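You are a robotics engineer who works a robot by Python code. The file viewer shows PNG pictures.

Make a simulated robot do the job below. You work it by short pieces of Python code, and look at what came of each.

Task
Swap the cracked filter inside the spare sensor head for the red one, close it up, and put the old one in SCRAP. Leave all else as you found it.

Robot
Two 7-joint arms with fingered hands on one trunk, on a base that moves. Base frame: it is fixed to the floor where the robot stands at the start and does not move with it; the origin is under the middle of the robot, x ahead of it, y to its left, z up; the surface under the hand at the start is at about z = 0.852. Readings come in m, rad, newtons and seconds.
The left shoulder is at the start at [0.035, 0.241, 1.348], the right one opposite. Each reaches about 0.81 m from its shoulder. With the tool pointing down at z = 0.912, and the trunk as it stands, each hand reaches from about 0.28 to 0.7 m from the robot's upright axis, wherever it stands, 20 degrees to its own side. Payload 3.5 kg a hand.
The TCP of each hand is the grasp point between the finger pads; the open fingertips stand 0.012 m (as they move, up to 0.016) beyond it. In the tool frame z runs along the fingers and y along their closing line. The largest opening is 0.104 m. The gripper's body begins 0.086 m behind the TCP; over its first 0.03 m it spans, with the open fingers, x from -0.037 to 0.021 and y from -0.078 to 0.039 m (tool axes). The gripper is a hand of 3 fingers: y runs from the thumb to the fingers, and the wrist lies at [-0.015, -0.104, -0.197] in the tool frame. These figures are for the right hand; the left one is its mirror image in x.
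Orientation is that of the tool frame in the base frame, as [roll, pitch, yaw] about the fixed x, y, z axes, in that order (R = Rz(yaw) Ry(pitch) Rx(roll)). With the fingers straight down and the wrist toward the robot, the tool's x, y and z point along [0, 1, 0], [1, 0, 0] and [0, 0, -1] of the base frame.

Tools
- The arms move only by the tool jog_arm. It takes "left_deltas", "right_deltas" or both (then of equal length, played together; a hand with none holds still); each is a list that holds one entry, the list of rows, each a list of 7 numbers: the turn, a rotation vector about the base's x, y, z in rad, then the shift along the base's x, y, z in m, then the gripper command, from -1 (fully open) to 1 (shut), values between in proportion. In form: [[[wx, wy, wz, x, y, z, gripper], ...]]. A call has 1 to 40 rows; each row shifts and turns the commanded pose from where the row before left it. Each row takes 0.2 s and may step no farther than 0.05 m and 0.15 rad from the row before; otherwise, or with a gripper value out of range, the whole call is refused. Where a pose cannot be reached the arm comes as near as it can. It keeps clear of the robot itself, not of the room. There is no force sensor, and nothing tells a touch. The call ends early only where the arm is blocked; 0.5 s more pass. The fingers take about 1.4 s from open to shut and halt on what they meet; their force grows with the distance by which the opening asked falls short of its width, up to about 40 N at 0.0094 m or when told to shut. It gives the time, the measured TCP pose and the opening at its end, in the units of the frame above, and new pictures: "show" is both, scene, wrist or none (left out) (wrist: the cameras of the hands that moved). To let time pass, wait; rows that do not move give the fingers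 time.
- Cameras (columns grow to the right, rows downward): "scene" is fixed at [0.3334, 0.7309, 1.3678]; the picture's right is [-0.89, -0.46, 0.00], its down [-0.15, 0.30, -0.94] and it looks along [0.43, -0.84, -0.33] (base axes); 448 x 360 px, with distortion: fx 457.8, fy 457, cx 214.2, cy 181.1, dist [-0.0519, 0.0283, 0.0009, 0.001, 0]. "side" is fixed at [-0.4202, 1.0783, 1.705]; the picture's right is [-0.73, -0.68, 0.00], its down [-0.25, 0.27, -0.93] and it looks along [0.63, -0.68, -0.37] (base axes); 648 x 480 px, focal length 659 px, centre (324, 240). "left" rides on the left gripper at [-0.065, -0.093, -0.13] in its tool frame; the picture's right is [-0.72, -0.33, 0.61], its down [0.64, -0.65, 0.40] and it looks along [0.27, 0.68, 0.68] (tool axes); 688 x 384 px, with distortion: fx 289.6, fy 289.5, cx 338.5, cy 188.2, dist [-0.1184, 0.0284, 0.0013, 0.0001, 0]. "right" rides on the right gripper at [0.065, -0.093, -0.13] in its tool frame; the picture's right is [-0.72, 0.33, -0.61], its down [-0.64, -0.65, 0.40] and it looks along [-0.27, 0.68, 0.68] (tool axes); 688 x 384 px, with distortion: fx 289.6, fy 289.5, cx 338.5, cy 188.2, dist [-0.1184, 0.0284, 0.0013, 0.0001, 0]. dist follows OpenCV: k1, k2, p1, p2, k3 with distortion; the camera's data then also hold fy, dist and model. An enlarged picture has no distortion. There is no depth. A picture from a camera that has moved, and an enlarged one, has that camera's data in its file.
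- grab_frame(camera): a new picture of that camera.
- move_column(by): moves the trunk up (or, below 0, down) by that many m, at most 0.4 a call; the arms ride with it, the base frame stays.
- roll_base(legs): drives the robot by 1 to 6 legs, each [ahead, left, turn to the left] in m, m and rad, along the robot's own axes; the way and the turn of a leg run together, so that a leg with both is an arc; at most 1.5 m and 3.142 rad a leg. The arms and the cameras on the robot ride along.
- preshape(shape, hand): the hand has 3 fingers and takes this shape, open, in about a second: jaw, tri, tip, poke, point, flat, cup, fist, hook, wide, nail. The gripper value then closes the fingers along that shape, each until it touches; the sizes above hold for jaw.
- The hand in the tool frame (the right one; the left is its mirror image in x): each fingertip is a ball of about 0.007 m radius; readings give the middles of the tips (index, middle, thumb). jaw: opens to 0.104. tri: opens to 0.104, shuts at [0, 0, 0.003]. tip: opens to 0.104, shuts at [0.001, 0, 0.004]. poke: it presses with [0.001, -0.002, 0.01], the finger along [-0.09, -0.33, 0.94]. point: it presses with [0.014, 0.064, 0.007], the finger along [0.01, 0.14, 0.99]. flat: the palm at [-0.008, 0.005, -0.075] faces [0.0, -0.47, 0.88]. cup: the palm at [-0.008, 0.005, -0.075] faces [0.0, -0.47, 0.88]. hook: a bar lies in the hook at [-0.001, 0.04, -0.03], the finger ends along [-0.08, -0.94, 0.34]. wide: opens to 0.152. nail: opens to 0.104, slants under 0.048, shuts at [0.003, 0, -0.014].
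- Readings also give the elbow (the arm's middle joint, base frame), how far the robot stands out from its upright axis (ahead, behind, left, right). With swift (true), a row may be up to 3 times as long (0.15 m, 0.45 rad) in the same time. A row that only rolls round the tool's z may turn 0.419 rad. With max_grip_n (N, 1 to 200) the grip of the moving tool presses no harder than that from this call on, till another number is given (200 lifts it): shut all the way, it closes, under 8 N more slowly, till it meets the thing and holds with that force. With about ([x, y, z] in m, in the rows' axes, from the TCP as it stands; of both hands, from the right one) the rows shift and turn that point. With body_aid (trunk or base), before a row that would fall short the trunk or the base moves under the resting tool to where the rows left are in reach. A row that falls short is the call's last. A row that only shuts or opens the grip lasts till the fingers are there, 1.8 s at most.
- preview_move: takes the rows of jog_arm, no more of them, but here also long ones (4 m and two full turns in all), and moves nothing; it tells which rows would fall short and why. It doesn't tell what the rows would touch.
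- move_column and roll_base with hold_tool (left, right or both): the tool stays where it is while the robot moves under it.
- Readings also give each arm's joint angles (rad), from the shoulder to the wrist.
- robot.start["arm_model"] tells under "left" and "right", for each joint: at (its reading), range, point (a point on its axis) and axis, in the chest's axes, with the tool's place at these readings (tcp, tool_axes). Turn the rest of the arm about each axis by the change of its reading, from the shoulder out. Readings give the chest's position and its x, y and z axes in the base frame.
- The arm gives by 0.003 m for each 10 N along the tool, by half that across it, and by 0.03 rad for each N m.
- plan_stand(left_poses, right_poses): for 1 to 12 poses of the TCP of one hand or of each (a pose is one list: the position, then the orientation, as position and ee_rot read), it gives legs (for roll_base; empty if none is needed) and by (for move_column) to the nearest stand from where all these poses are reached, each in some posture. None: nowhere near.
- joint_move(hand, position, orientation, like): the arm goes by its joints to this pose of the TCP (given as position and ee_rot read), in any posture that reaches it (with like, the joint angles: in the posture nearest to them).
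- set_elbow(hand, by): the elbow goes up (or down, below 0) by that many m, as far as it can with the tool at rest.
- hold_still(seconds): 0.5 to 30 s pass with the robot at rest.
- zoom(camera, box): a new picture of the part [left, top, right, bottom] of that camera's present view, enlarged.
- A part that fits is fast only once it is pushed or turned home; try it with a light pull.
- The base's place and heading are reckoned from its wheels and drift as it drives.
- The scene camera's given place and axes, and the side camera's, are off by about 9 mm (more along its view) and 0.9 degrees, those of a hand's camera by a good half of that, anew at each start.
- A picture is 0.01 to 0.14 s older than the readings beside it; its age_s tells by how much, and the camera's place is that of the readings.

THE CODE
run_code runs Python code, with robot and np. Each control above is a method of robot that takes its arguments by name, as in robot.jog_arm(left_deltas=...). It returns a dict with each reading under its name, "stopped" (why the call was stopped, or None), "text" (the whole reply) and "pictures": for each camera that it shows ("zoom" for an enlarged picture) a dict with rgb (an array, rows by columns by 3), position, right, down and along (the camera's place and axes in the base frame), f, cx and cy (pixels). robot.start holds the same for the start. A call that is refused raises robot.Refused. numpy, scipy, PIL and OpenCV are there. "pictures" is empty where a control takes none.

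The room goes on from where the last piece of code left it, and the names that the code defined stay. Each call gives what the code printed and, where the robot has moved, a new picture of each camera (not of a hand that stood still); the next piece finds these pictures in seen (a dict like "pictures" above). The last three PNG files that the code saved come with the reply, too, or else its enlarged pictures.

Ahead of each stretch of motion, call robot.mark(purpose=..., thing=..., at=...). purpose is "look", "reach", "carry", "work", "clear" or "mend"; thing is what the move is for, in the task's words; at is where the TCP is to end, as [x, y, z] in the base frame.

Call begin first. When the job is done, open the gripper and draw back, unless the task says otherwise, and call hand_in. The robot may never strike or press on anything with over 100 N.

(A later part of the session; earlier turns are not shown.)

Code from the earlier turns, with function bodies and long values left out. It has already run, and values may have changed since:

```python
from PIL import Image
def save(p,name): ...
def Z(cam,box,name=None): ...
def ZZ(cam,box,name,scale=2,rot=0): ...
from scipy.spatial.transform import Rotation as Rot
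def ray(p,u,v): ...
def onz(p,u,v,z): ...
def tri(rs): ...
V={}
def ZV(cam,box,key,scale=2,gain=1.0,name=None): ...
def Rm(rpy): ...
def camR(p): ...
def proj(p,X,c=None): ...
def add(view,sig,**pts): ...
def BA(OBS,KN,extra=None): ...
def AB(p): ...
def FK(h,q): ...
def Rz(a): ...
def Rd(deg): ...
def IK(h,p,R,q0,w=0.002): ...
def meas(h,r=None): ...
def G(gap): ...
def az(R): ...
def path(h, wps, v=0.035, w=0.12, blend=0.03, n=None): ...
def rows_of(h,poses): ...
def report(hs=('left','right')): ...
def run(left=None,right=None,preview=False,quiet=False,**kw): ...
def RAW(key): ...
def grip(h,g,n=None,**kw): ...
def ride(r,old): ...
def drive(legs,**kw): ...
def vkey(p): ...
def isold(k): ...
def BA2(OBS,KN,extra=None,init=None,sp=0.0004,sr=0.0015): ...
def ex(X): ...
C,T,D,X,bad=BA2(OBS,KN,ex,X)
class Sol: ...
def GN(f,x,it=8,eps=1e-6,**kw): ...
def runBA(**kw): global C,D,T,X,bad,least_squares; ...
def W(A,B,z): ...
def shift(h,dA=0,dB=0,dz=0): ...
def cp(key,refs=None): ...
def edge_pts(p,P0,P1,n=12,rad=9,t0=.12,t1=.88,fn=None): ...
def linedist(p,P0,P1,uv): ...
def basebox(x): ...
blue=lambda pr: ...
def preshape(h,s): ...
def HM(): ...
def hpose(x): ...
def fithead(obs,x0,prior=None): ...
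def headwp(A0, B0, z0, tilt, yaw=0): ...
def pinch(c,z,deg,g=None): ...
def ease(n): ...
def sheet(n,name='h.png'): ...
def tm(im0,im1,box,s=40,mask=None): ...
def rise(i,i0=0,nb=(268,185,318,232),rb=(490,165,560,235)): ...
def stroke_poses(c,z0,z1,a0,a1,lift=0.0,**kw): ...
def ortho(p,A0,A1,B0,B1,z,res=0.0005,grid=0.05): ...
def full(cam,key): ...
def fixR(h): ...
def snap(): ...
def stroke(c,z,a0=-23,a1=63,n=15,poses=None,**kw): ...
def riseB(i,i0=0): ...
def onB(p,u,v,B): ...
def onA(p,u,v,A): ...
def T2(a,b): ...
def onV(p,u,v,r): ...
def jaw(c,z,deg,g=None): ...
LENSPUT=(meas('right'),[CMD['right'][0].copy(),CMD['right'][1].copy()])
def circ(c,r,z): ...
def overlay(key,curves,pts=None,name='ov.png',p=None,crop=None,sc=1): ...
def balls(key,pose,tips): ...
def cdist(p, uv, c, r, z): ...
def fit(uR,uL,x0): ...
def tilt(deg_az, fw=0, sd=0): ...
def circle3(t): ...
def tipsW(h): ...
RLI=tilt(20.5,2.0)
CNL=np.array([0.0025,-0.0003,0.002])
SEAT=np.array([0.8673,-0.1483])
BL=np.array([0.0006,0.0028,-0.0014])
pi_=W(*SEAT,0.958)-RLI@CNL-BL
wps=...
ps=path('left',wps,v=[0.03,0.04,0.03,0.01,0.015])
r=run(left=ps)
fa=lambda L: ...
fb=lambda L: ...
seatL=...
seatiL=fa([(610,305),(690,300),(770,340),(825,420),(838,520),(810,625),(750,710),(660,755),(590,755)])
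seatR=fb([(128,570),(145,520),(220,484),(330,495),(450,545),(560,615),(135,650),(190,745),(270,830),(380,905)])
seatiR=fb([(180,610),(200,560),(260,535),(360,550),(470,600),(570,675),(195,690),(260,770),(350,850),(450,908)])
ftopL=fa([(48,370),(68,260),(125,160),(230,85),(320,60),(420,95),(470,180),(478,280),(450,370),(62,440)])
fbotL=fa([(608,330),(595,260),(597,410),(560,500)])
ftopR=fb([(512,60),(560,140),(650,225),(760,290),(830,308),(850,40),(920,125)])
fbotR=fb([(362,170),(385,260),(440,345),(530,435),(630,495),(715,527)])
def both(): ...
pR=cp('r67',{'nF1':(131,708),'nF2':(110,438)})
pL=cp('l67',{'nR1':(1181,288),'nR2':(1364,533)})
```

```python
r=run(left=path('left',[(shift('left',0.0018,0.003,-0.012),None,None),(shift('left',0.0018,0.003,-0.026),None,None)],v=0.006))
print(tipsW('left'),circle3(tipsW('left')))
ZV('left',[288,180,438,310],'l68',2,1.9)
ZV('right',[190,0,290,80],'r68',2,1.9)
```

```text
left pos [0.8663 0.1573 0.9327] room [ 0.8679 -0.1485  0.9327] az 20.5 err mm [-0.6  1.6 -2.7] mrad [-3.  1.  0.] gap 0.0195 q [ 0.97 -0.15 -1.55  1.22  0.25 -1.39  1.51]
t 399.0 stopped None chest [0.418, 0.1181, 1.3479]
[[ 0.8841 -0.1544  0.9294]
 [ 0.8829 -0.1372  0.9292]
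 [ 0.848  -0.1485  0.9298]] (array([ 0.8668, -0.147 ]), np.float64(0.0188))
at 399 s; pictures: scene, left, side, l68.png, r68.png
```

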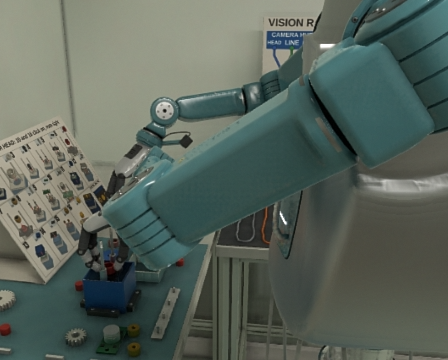

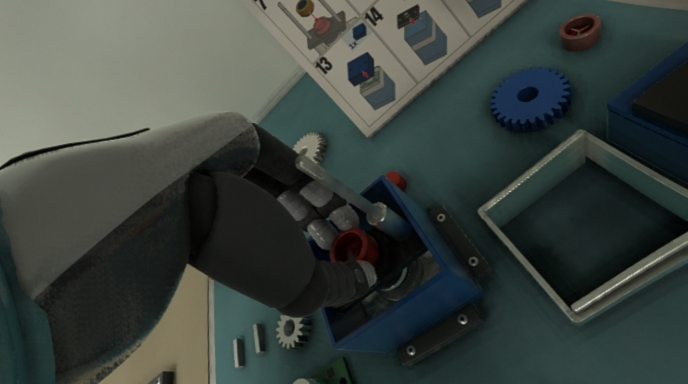

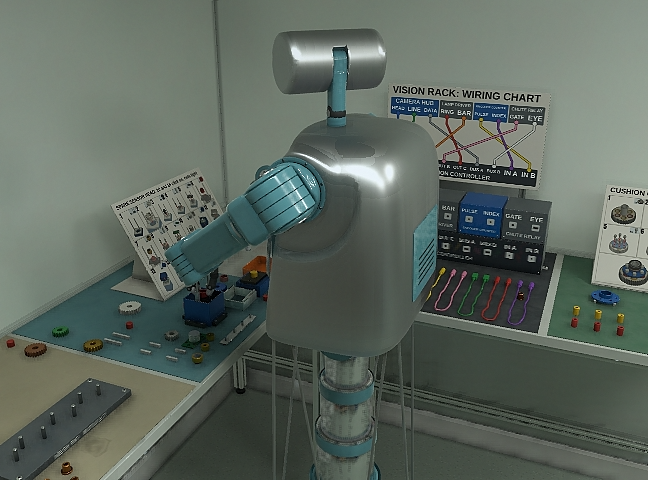

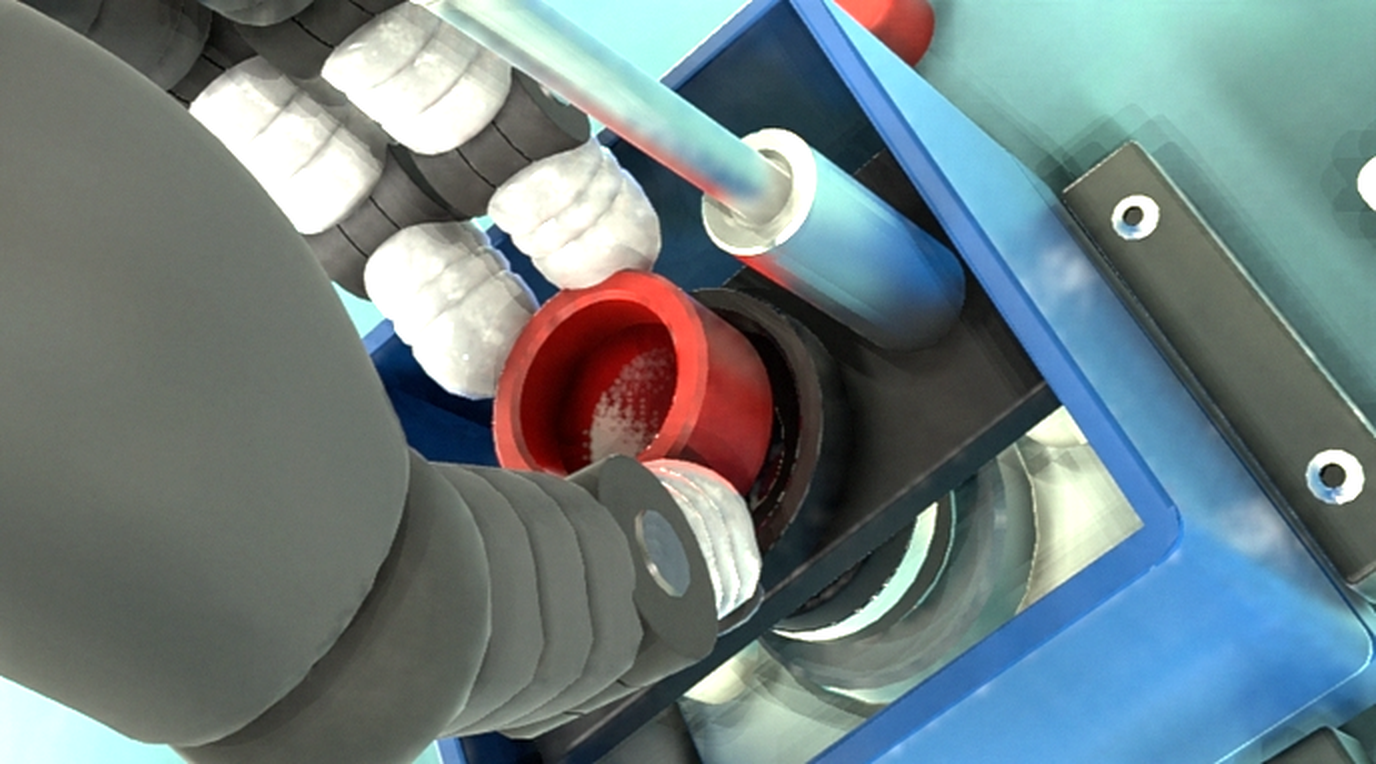

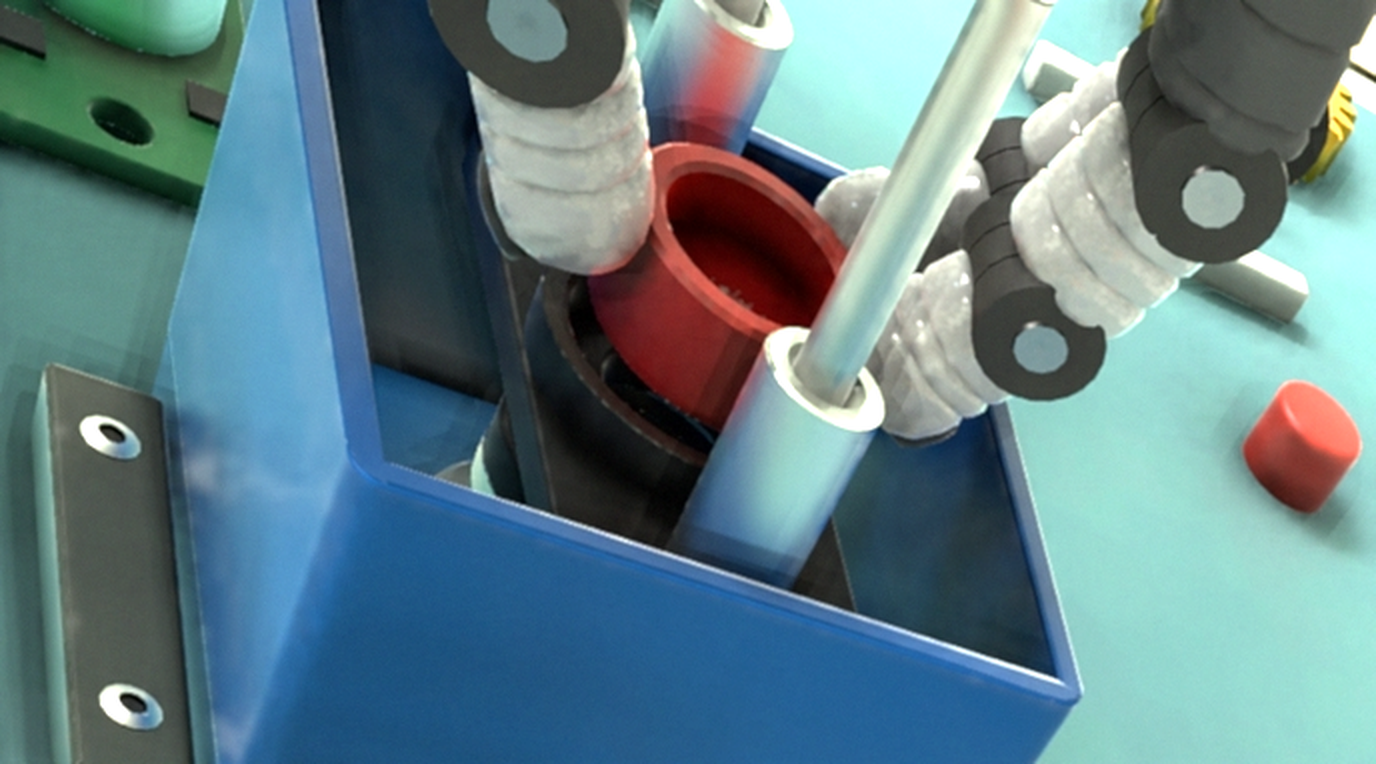

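```python
def adj(p,c):
    p=dict(p); R=camR(p); p['position']=np.array(p['position'])+R@c[3:6]; p['right'],p['down'],p['along']=(R@Rot.from_rotvec(c[:3]).as_matrix()).T; return p
pR=cp('r68',{'nF1':(131,707),'nF2':(110,437)}); pL=cp('l68',{'nR1':(1135,216),'nR2':(1334,475)})
seatL=[(700,289),(740,291),(785,318),(812,360),(822,410),(815,465),(795,515),(765,553)]
seatiL=[(745,320),(775,345),(798,400),(795,460),(760,525)]
ftopR=[(655,148),(690,142),(745,160),(800,197),(845,245),(655,230),(690,285),(735,322),(765,335)]
fbotR=[(590,285),(600,325),(630,367),(675,405),(718,430)]
both()
b=GN(lambda x:np.r_[cdist(pL,ftopL,x[:2],x[3],x[2]),cdist(pR,ftopR,x[:2],x[3],x[2]),cdist(pL,fbotL,x[:2],x[3],x[4]),cdist(pR,fbotR,x[:2],x[3],x[4])],[0.867,-0.148,0.93,0.013,0.92]); print('upright',b.x.round(4),b.fun.round(0))
x=b.x
cv=[(circ(x[:2],0.013,x[2]),'yellow'),(circ(x[:2],0.013,x[4]),'yellow'),(circ(x[:2],0.013,0.9166),'cyan'),(circ((0.8676,-0.148),0.0134,0.9166),'lime'),(circ((0.8676,-0.148),0.0163,0.9166),'lime')]
overlay('r68',cv,name='ovr.png',crop=(500,110,900,510),sc=2,p=pR); overlay('l68',cv,name='ovl.png',crop=(470,230,870,630),sc=2,p=pL)
```

```text
r68 refit [ 0.0008 -0.001   0.0001 -0.0003 -0.0002 -0.0003] 0.7
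l68 refit [ 0.0013  0.002  -0.001   0.001  -0.0008 -0.0004] 2.0
seat [ 0.8674 -0.1485  0.9169  0.0161  0.0133] 5.4
filter [ 0.867  -0.1488  0.9333  0.0131  0.8496 -0.1677  0.9224] 29.3
upright [ 0.8676 -0.1485  0.9328  0.013   0.9204] [  1.  -1.  -4. -10.  -6.   1.   4.   5.   2.   0.  -2.   5.   6.   6.   5. -12.  -2.   2.   0.  -1.  -3.  -1.   0.  -5.  -1.   1.   2.   4.]
at 399 s; pictures: ovr.png, ovl.png
```

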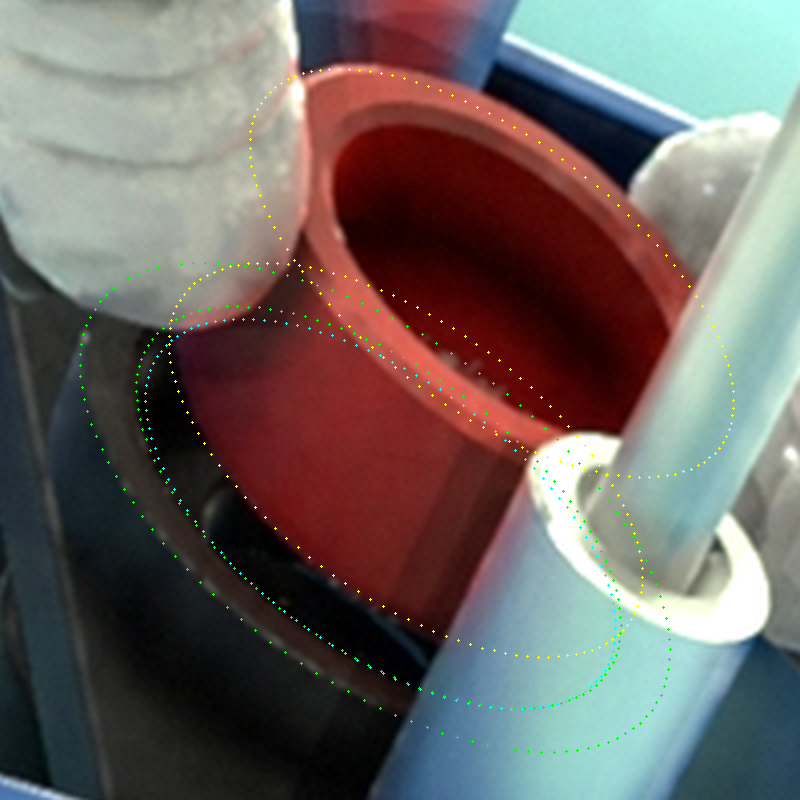

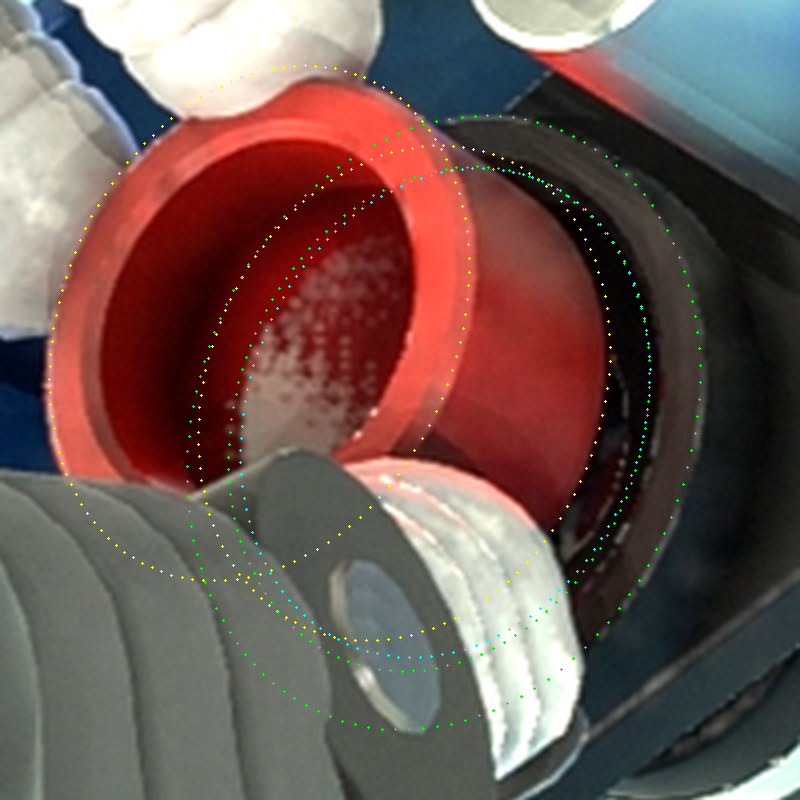

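```python
r=run(left=path('left',[(shift('left',0,0.0003,-0.007),None,None)],v=0.002))
print(tipsW('left'),circle3(tipsW('left')))
ZV('left',[288,180,438,310],'l69',2,1.9)
ZV('right',[190,0,290,80],'r69',2,1.9)
cv=[(circ((0.8676,-0.148),0.013,0.9236),'yellow'),(circ((0.8676,-0.148),0.0134,0.9166),'lime')]
overlay('r69',cv,name='ovr.png',crop=(500,110,900,510),sc=2,p=pR)
```

```text
left pos [0.8655 0.1582 0.9271] room [ 0.8674 -0.1474  0.9271] az 20.5 err mm [-1.3  2.3 -1.3] mrad [-3. -2. -1.] gap 0.0181 q [ 0.96 -0.16 -1.55  1.2   0.24 -1.37  1.51]
t 400.4 stopped None chest [0.4179, 0.1181, 1.3479]
[[ 0.8837 -0.1533  0.9239]
 [ 0.8825 -0.1361  0.9236]
 [ 0.8476 -0.1473  0.9241]] (array([ 0.8664, -0.1459]), np.float64(0.0188))
at 400 s; pictures: scene, left, side, l69.png, r69.png, ovr.png
```

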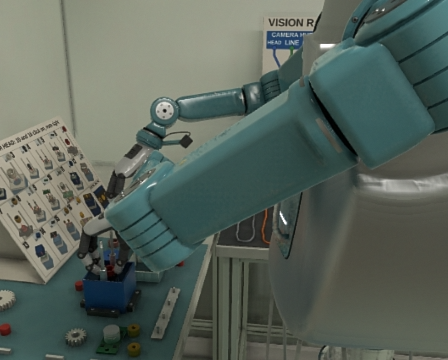

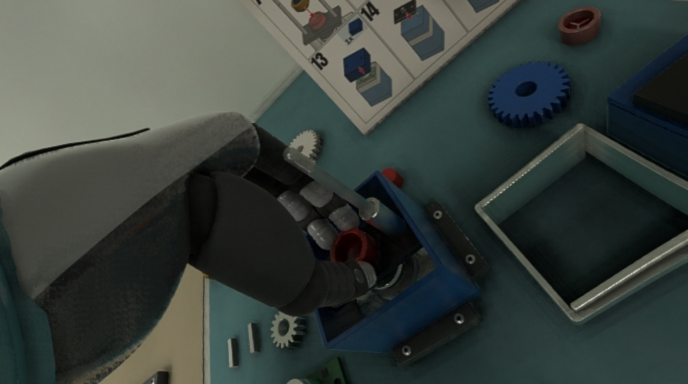

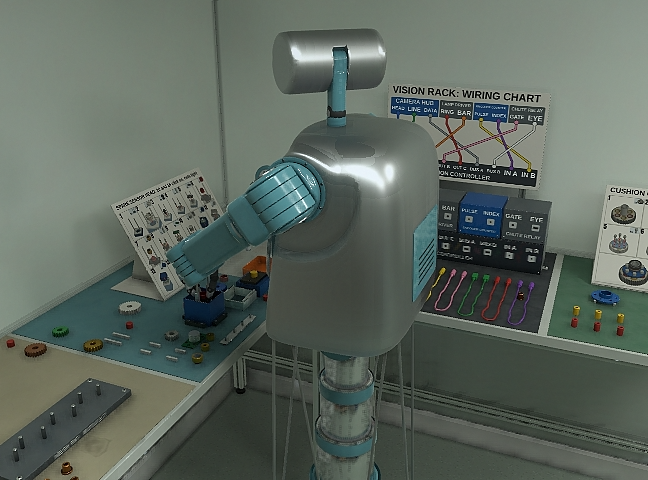

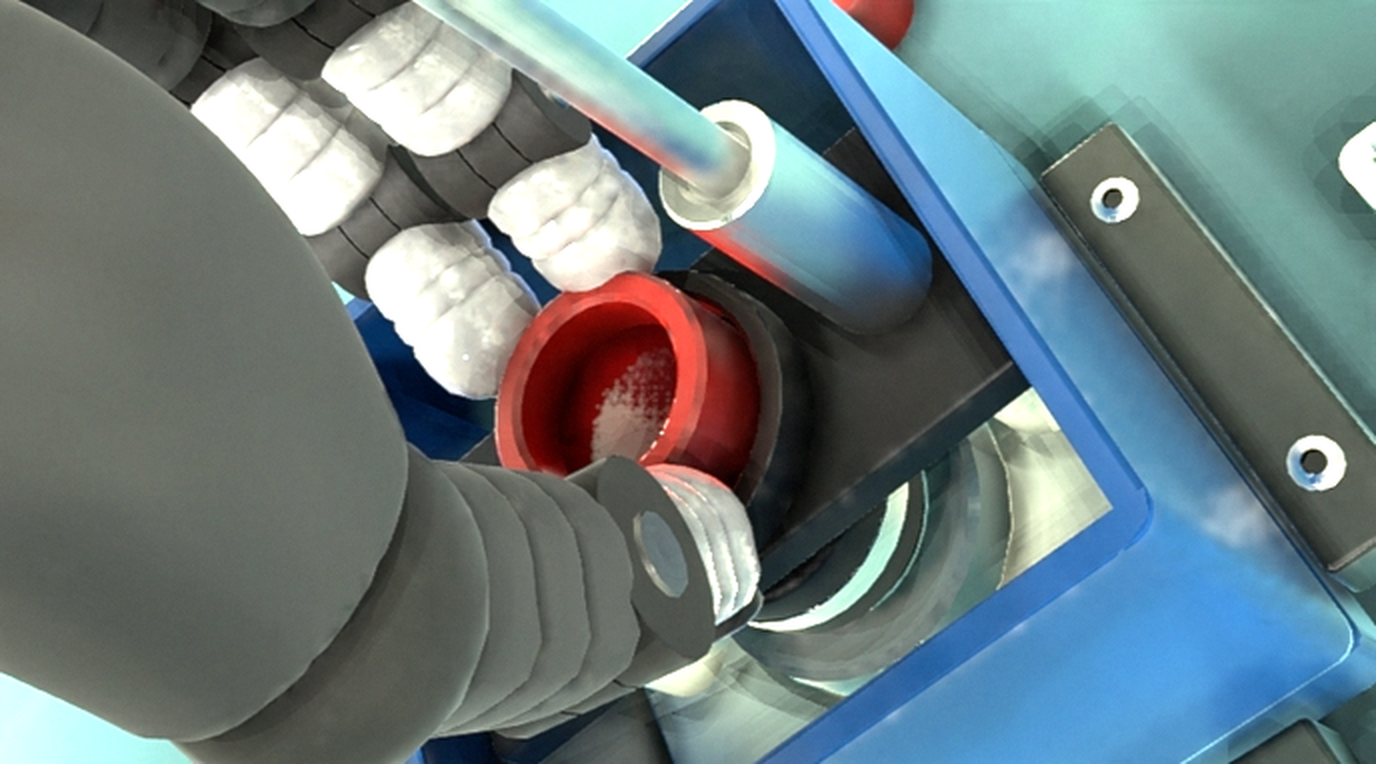

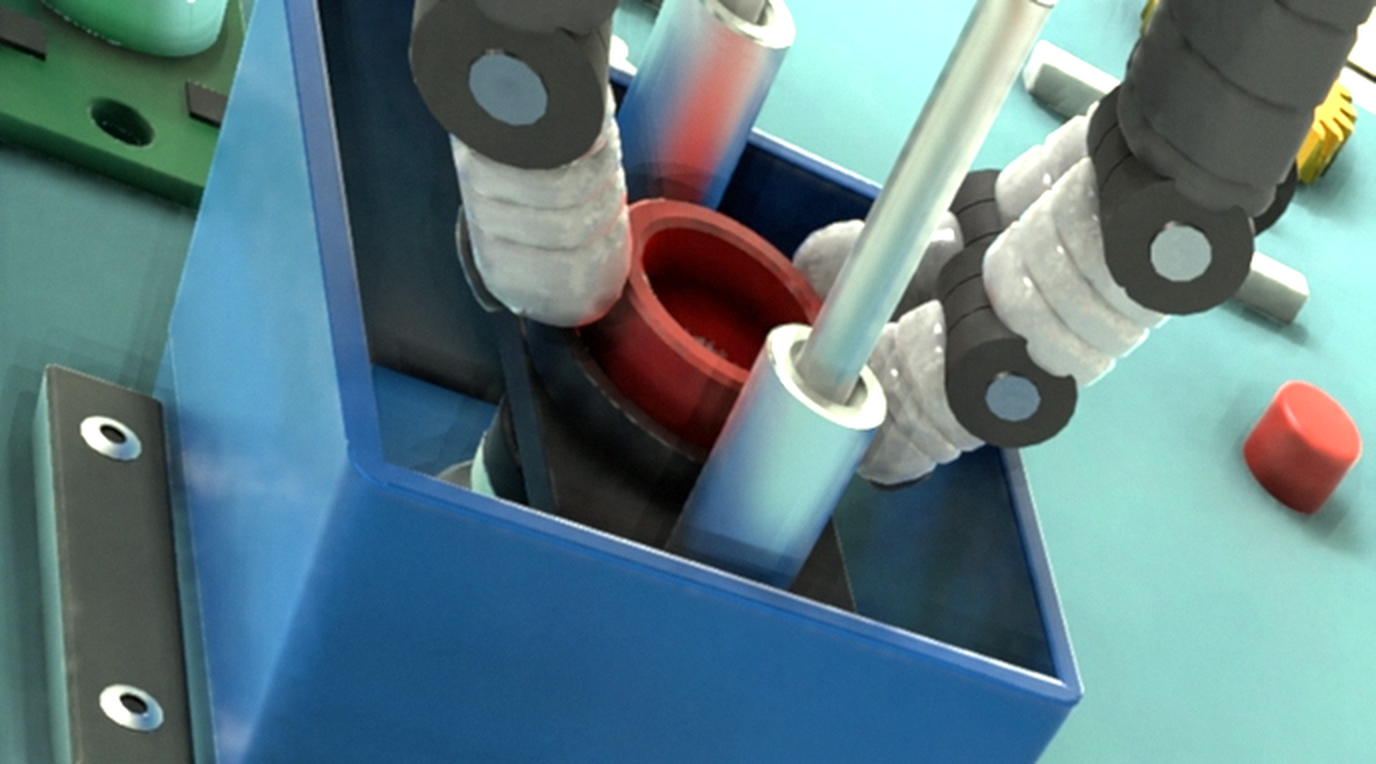

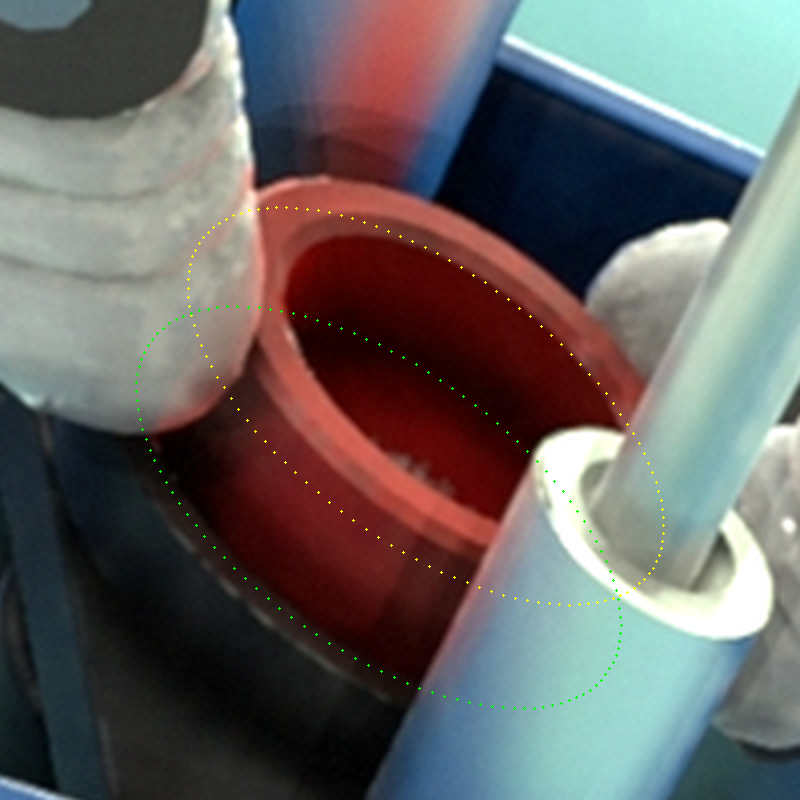

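```python
r=run(left=path('left',[(shift('left',0,0,-0.0028),None,None)],v=0.002))
print(tipsW('left'))
ZV('right',[190,0,290,80],'r70',2,1.9)
overlay('r70',cv,name='ovr.png',crop=(500,110,900,510),sc=2,p=pR)
robot.mark(purpose='clear',thing='red filter',at=[float(x) for x in W(0.889,0.099,1.068)])
r=grip('left',G(0.033))
ZV('right',[190,0,290,80],'r71',2,1.9)
ZV('left',[288,180,438,310],'l71',2,1.9)
overlay('r70',cv,name='ovr.png',crop=(500,110,900,510),sc=2,p=pR)
overlay('r71',cv,name='ovr2.png',crop=(500,110,900,510),sc=2,p=pR)
```

```text
left pos [0.8673 0.1571 0.9265] room [ 0.8687 -0.149   0.9265] az 20.4 err mm [0.5 1.2 0.9] mrad [-3. -4. -3.] gap 0.0187 q [ 0.96 -0.16 -1.55  1.19  0.24 -1.36  1.51]
t 401.3 stopped None chest [0.4175, 0.1182, 1.3479]
[[ 0.885  -0.155   0.9233]
 [ 0.8838 -0.1378  0.923 ]
 [ 0.8489 -0.1489  0.9235]]
left pos [0.8658 0.1595 0.9246] room [ 0.8681 -0.1462  0.9246] az 20.5 err mm [-1.   3.6 -1. ] mrad [-2.  2. -1.] gap 0.0326 q [ 0.96 -0.16 -1.56  1.19  0.24 -1.36  1.51]
t 402.6 stopped None chest [0.418, 0.1182, 1.3478]
tips [[-0.0056, 0.0241, 0.0042], [0.011, 0.0238, 0.004], [0.0002, -0.0251, 0.0032]]
at 403 s; pictures: scene, left, side, l71.png, ovr.png, ovr2.png
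```

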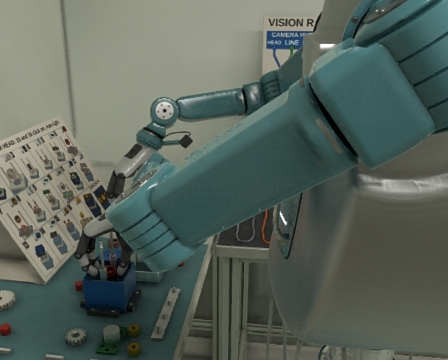

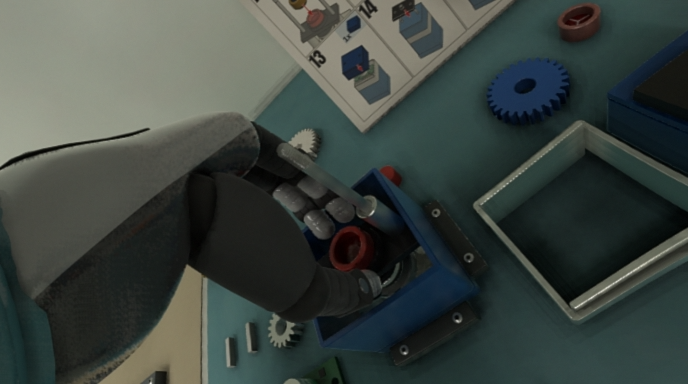

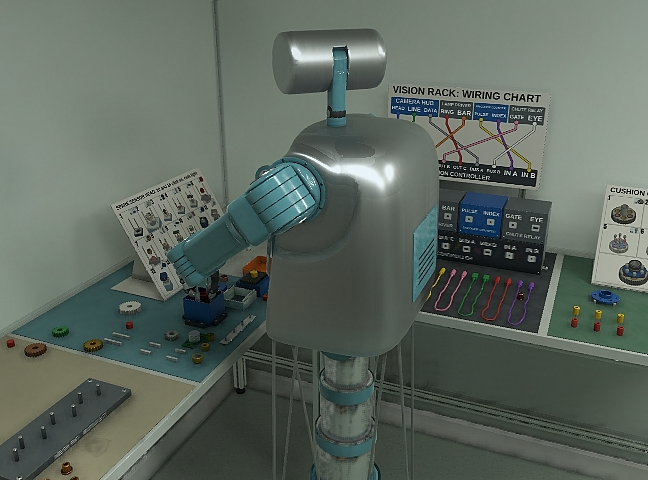

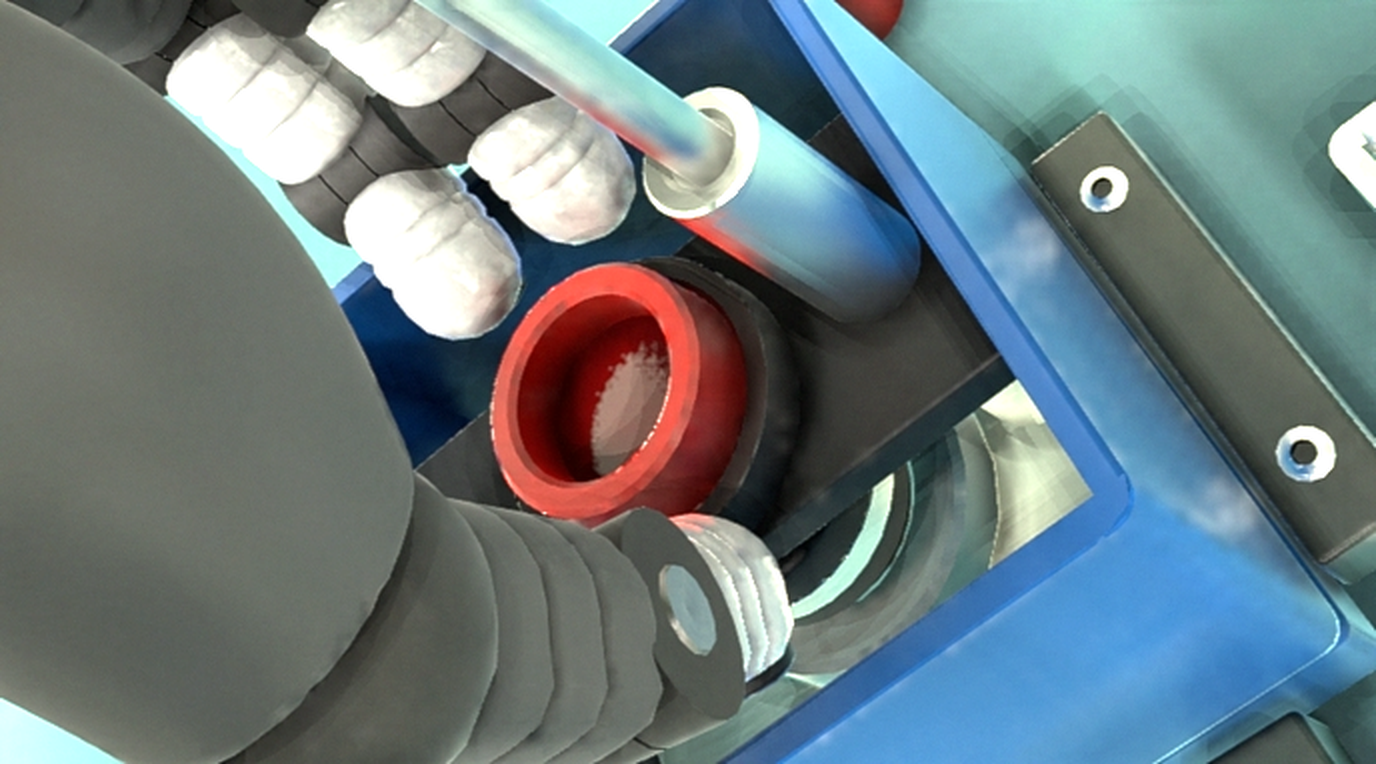

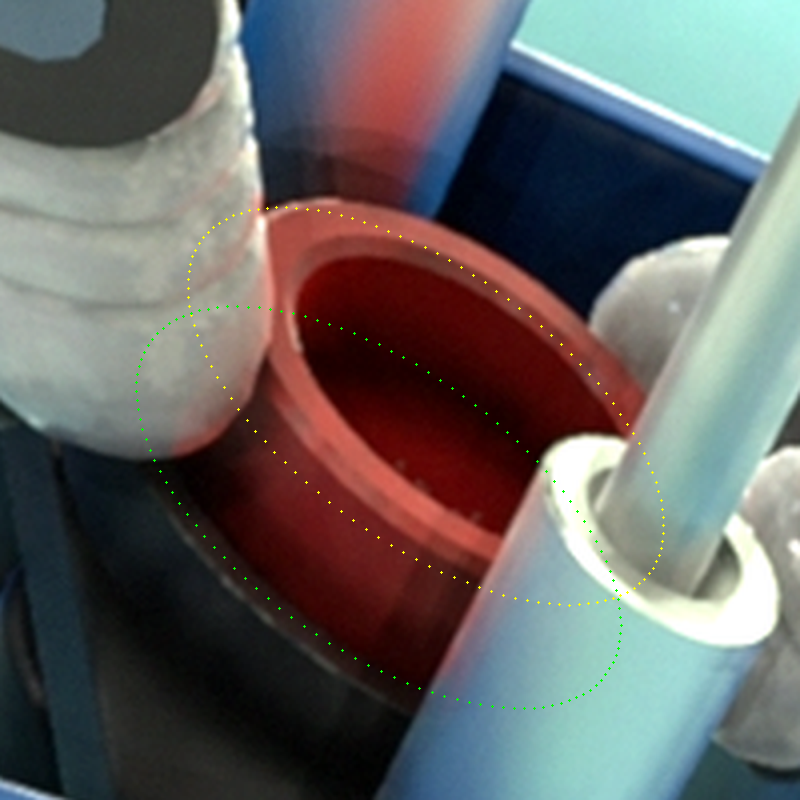

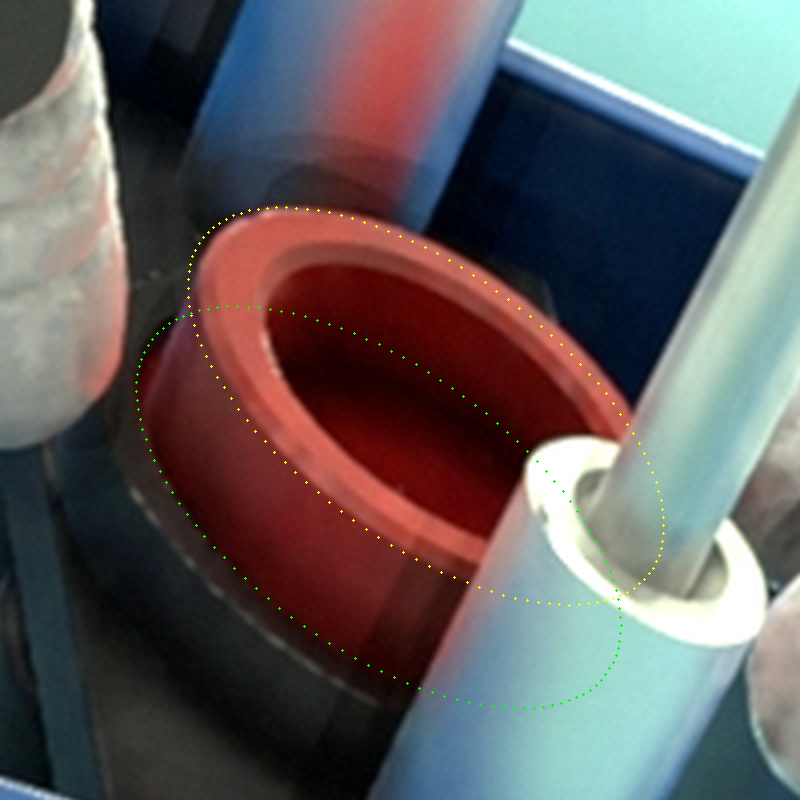

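```python
LW=(np.array([0.8009,0.3938,1.07]),np.array([[0.8656,0.5008,0],[0.5008,-0.8656,0],[0,0,-1.]])); u_,s_,v_=np.linalg.svd(LW[1]); LW=(LW[0],u_@v_)
ps=path('left',[(shift('left',0,-0.001,0.03),None,None),(shift('left',0,-0.001,0.11),None,None),(LW[0],LW[1],G(0.06))],v=[0.012,0.025,0.035])
run(left=ps,preview=True)
r=run(left=ps)
ZV('left',[335,65,425,145],'l72',2,1.5)
ZV('right',[190,0,290,80],'r72',2,1.7)
print(LENSPUT)
```

```text
20 rows: every row is in reach
left fingertips at the last pose, as now bent (base frame): [[0.807, 0.372, 1.064], [0.822, 0.38, 1.064], [0.788, 0.417, 1.065]]
left pos [0.8    0.3962 1.0682] room [0.8873 0.0987 1.0682] az -59.9 err mm [-0.9  2.4 -1.8] mrad [-0. -0.  1.] gap 0.0599 q [ 1.33  0.76 -1.44  1.63  1.74 -0.98 -0.66]
t 407.1 stopped None chest [0.4172, 0.1177, 1.3486]
((array([0.7021, 0.3052, 0.87  ]), array([[-0.6125,  0.7905, -0.0041],
       [ 0.7905,  0.6125,  0.0044],
       [ 0.006 , -0.0006, -1.    ]])), [array([0.7033, 0.3014, 0.8698]), array([[-0.6157,  0.788 ,  0.    ],
       [ 0.788 ,  0.6157,  0.    ],
       [ 0.    ,  0.    , -1.    ]])])
at 407 s; pictures: scene, left, side, l72.png, r72.png
```

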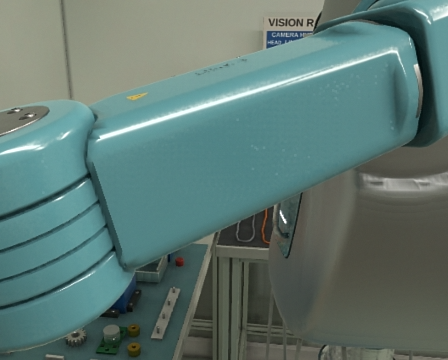

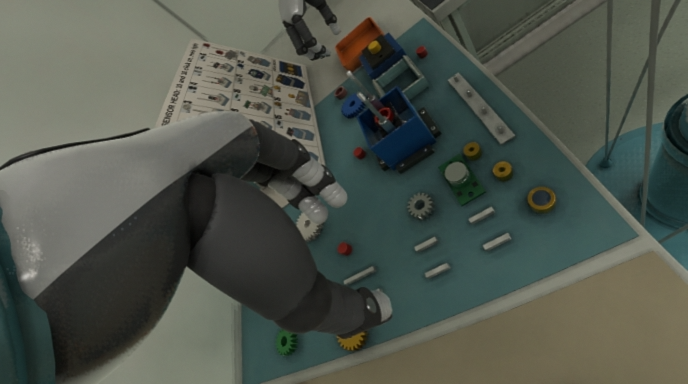

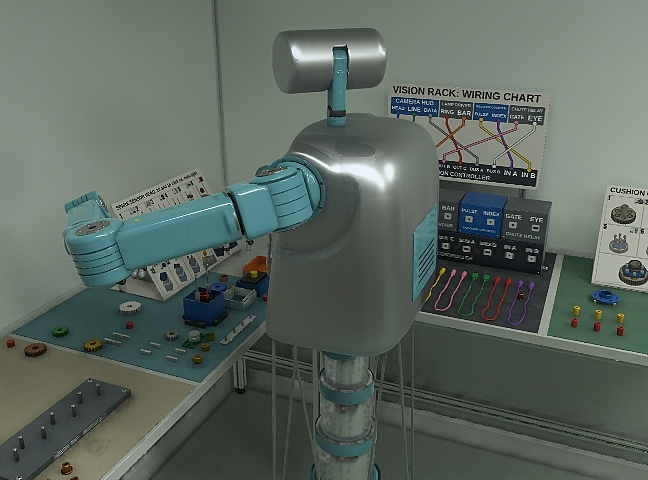

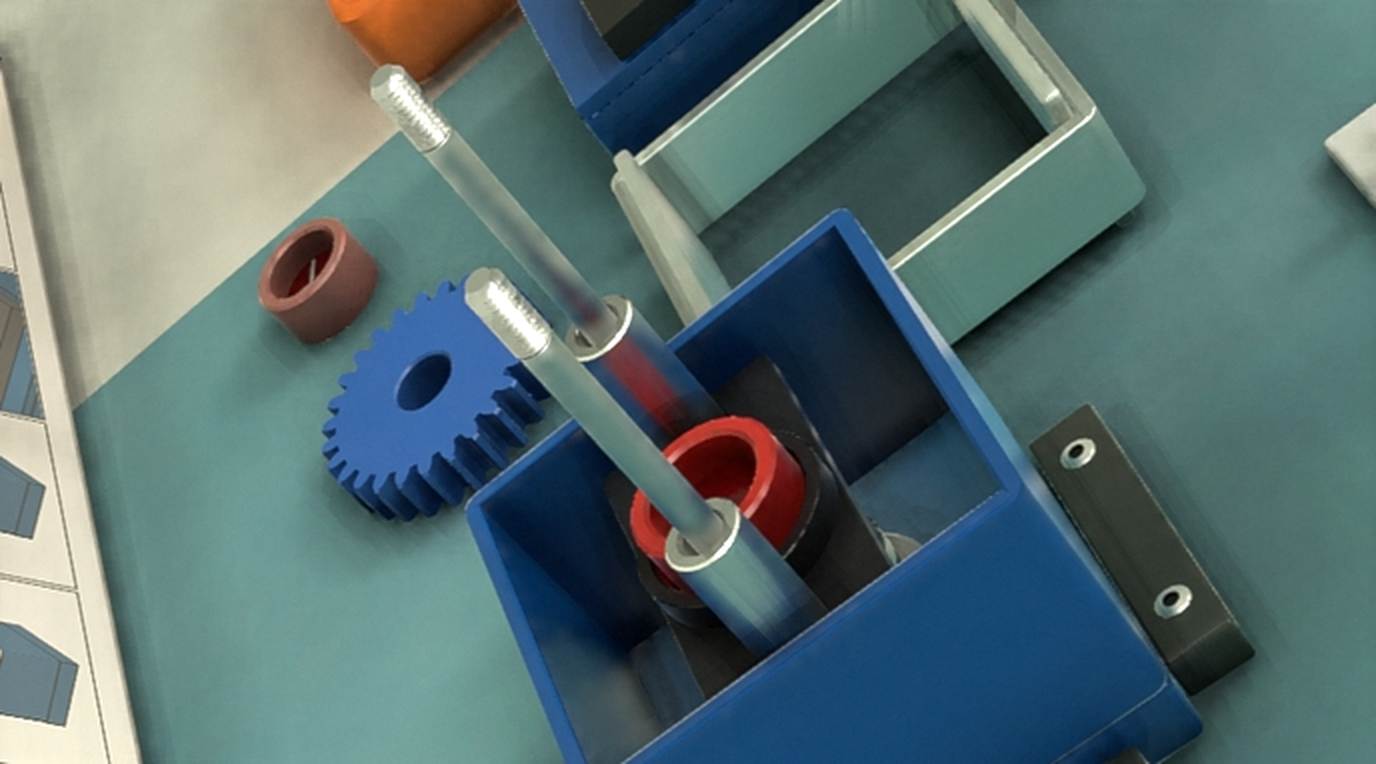

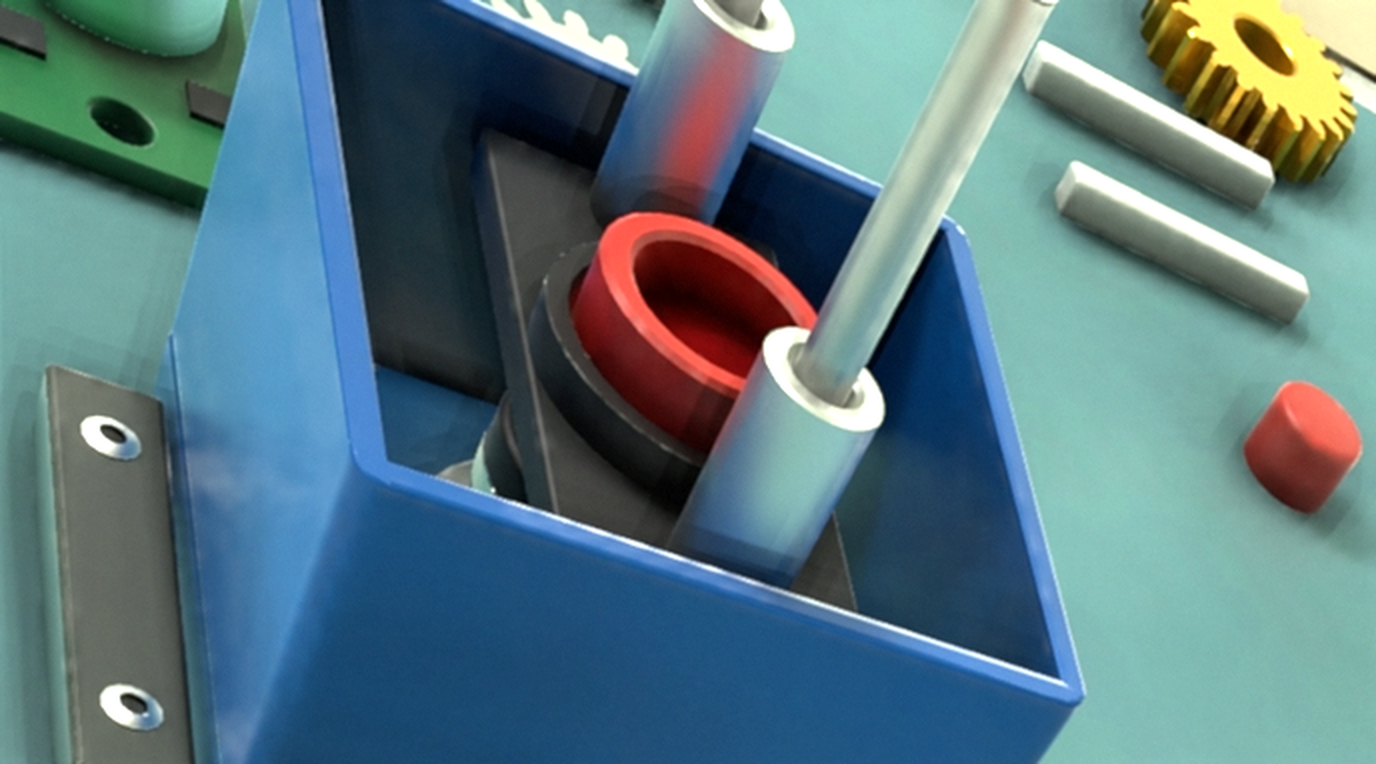

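```python
pl_,Rl_=LENSPUT[1]
robot.mark(purpose='reach',thing='lens ring of the sensor head',at=[float(x) for x in pl_])
ps=path('right',[(W(0.80,-0.27,0.99),Rd(56),None),(W(0.772,-0.14,0.99),Rd(47),None),(pl_+[0,0,0.05],Rl_,G(0.04)),(pl_+[0,0,0.012],None,None)],v=[0.035,0.035,0.035,0.015])
run(right=ps,preview=True)
r=run(right=ps)
print(V['r52']['rgb'].shape,V['r52']['cx0'],V['r52']['f'],V['r50']['f'],V['r49']['f'])
ZV('right',[270,190,420,320],'r73',2,1.4)
Image.fromarray(V['r52']['rgb']).save('a.png'); Image.fromarray(V['r49']['rgb']).save('b.png')
```

```text
18 rows: every row is in reach
right fingertips at the last pose, as now bent (base frame): [[0.72, 0.325, 0.877], [0.73, 0.312, 0.877], [0.68, 0.287, 0.877]]
right pos [0.7027 0.3043 0.8809] room [0.7644 0.0456 0.8809] az 38.1 err mm [-0.6  2.9 -0.9] mrad [ 1. -8.  1.] gap 0.0379 q [ 0.36  0.04 -1.18  1.63 -0.19 -1.31  0.92]
t 411.2 stopped None chest [0.4182, 0.1177, 1.3489]
(764, 1376, 3) 377.0 1328.6 1328.6 1328.6
at 411 s; pictures: scene, right, side, r73.png, a.png, b.png
```

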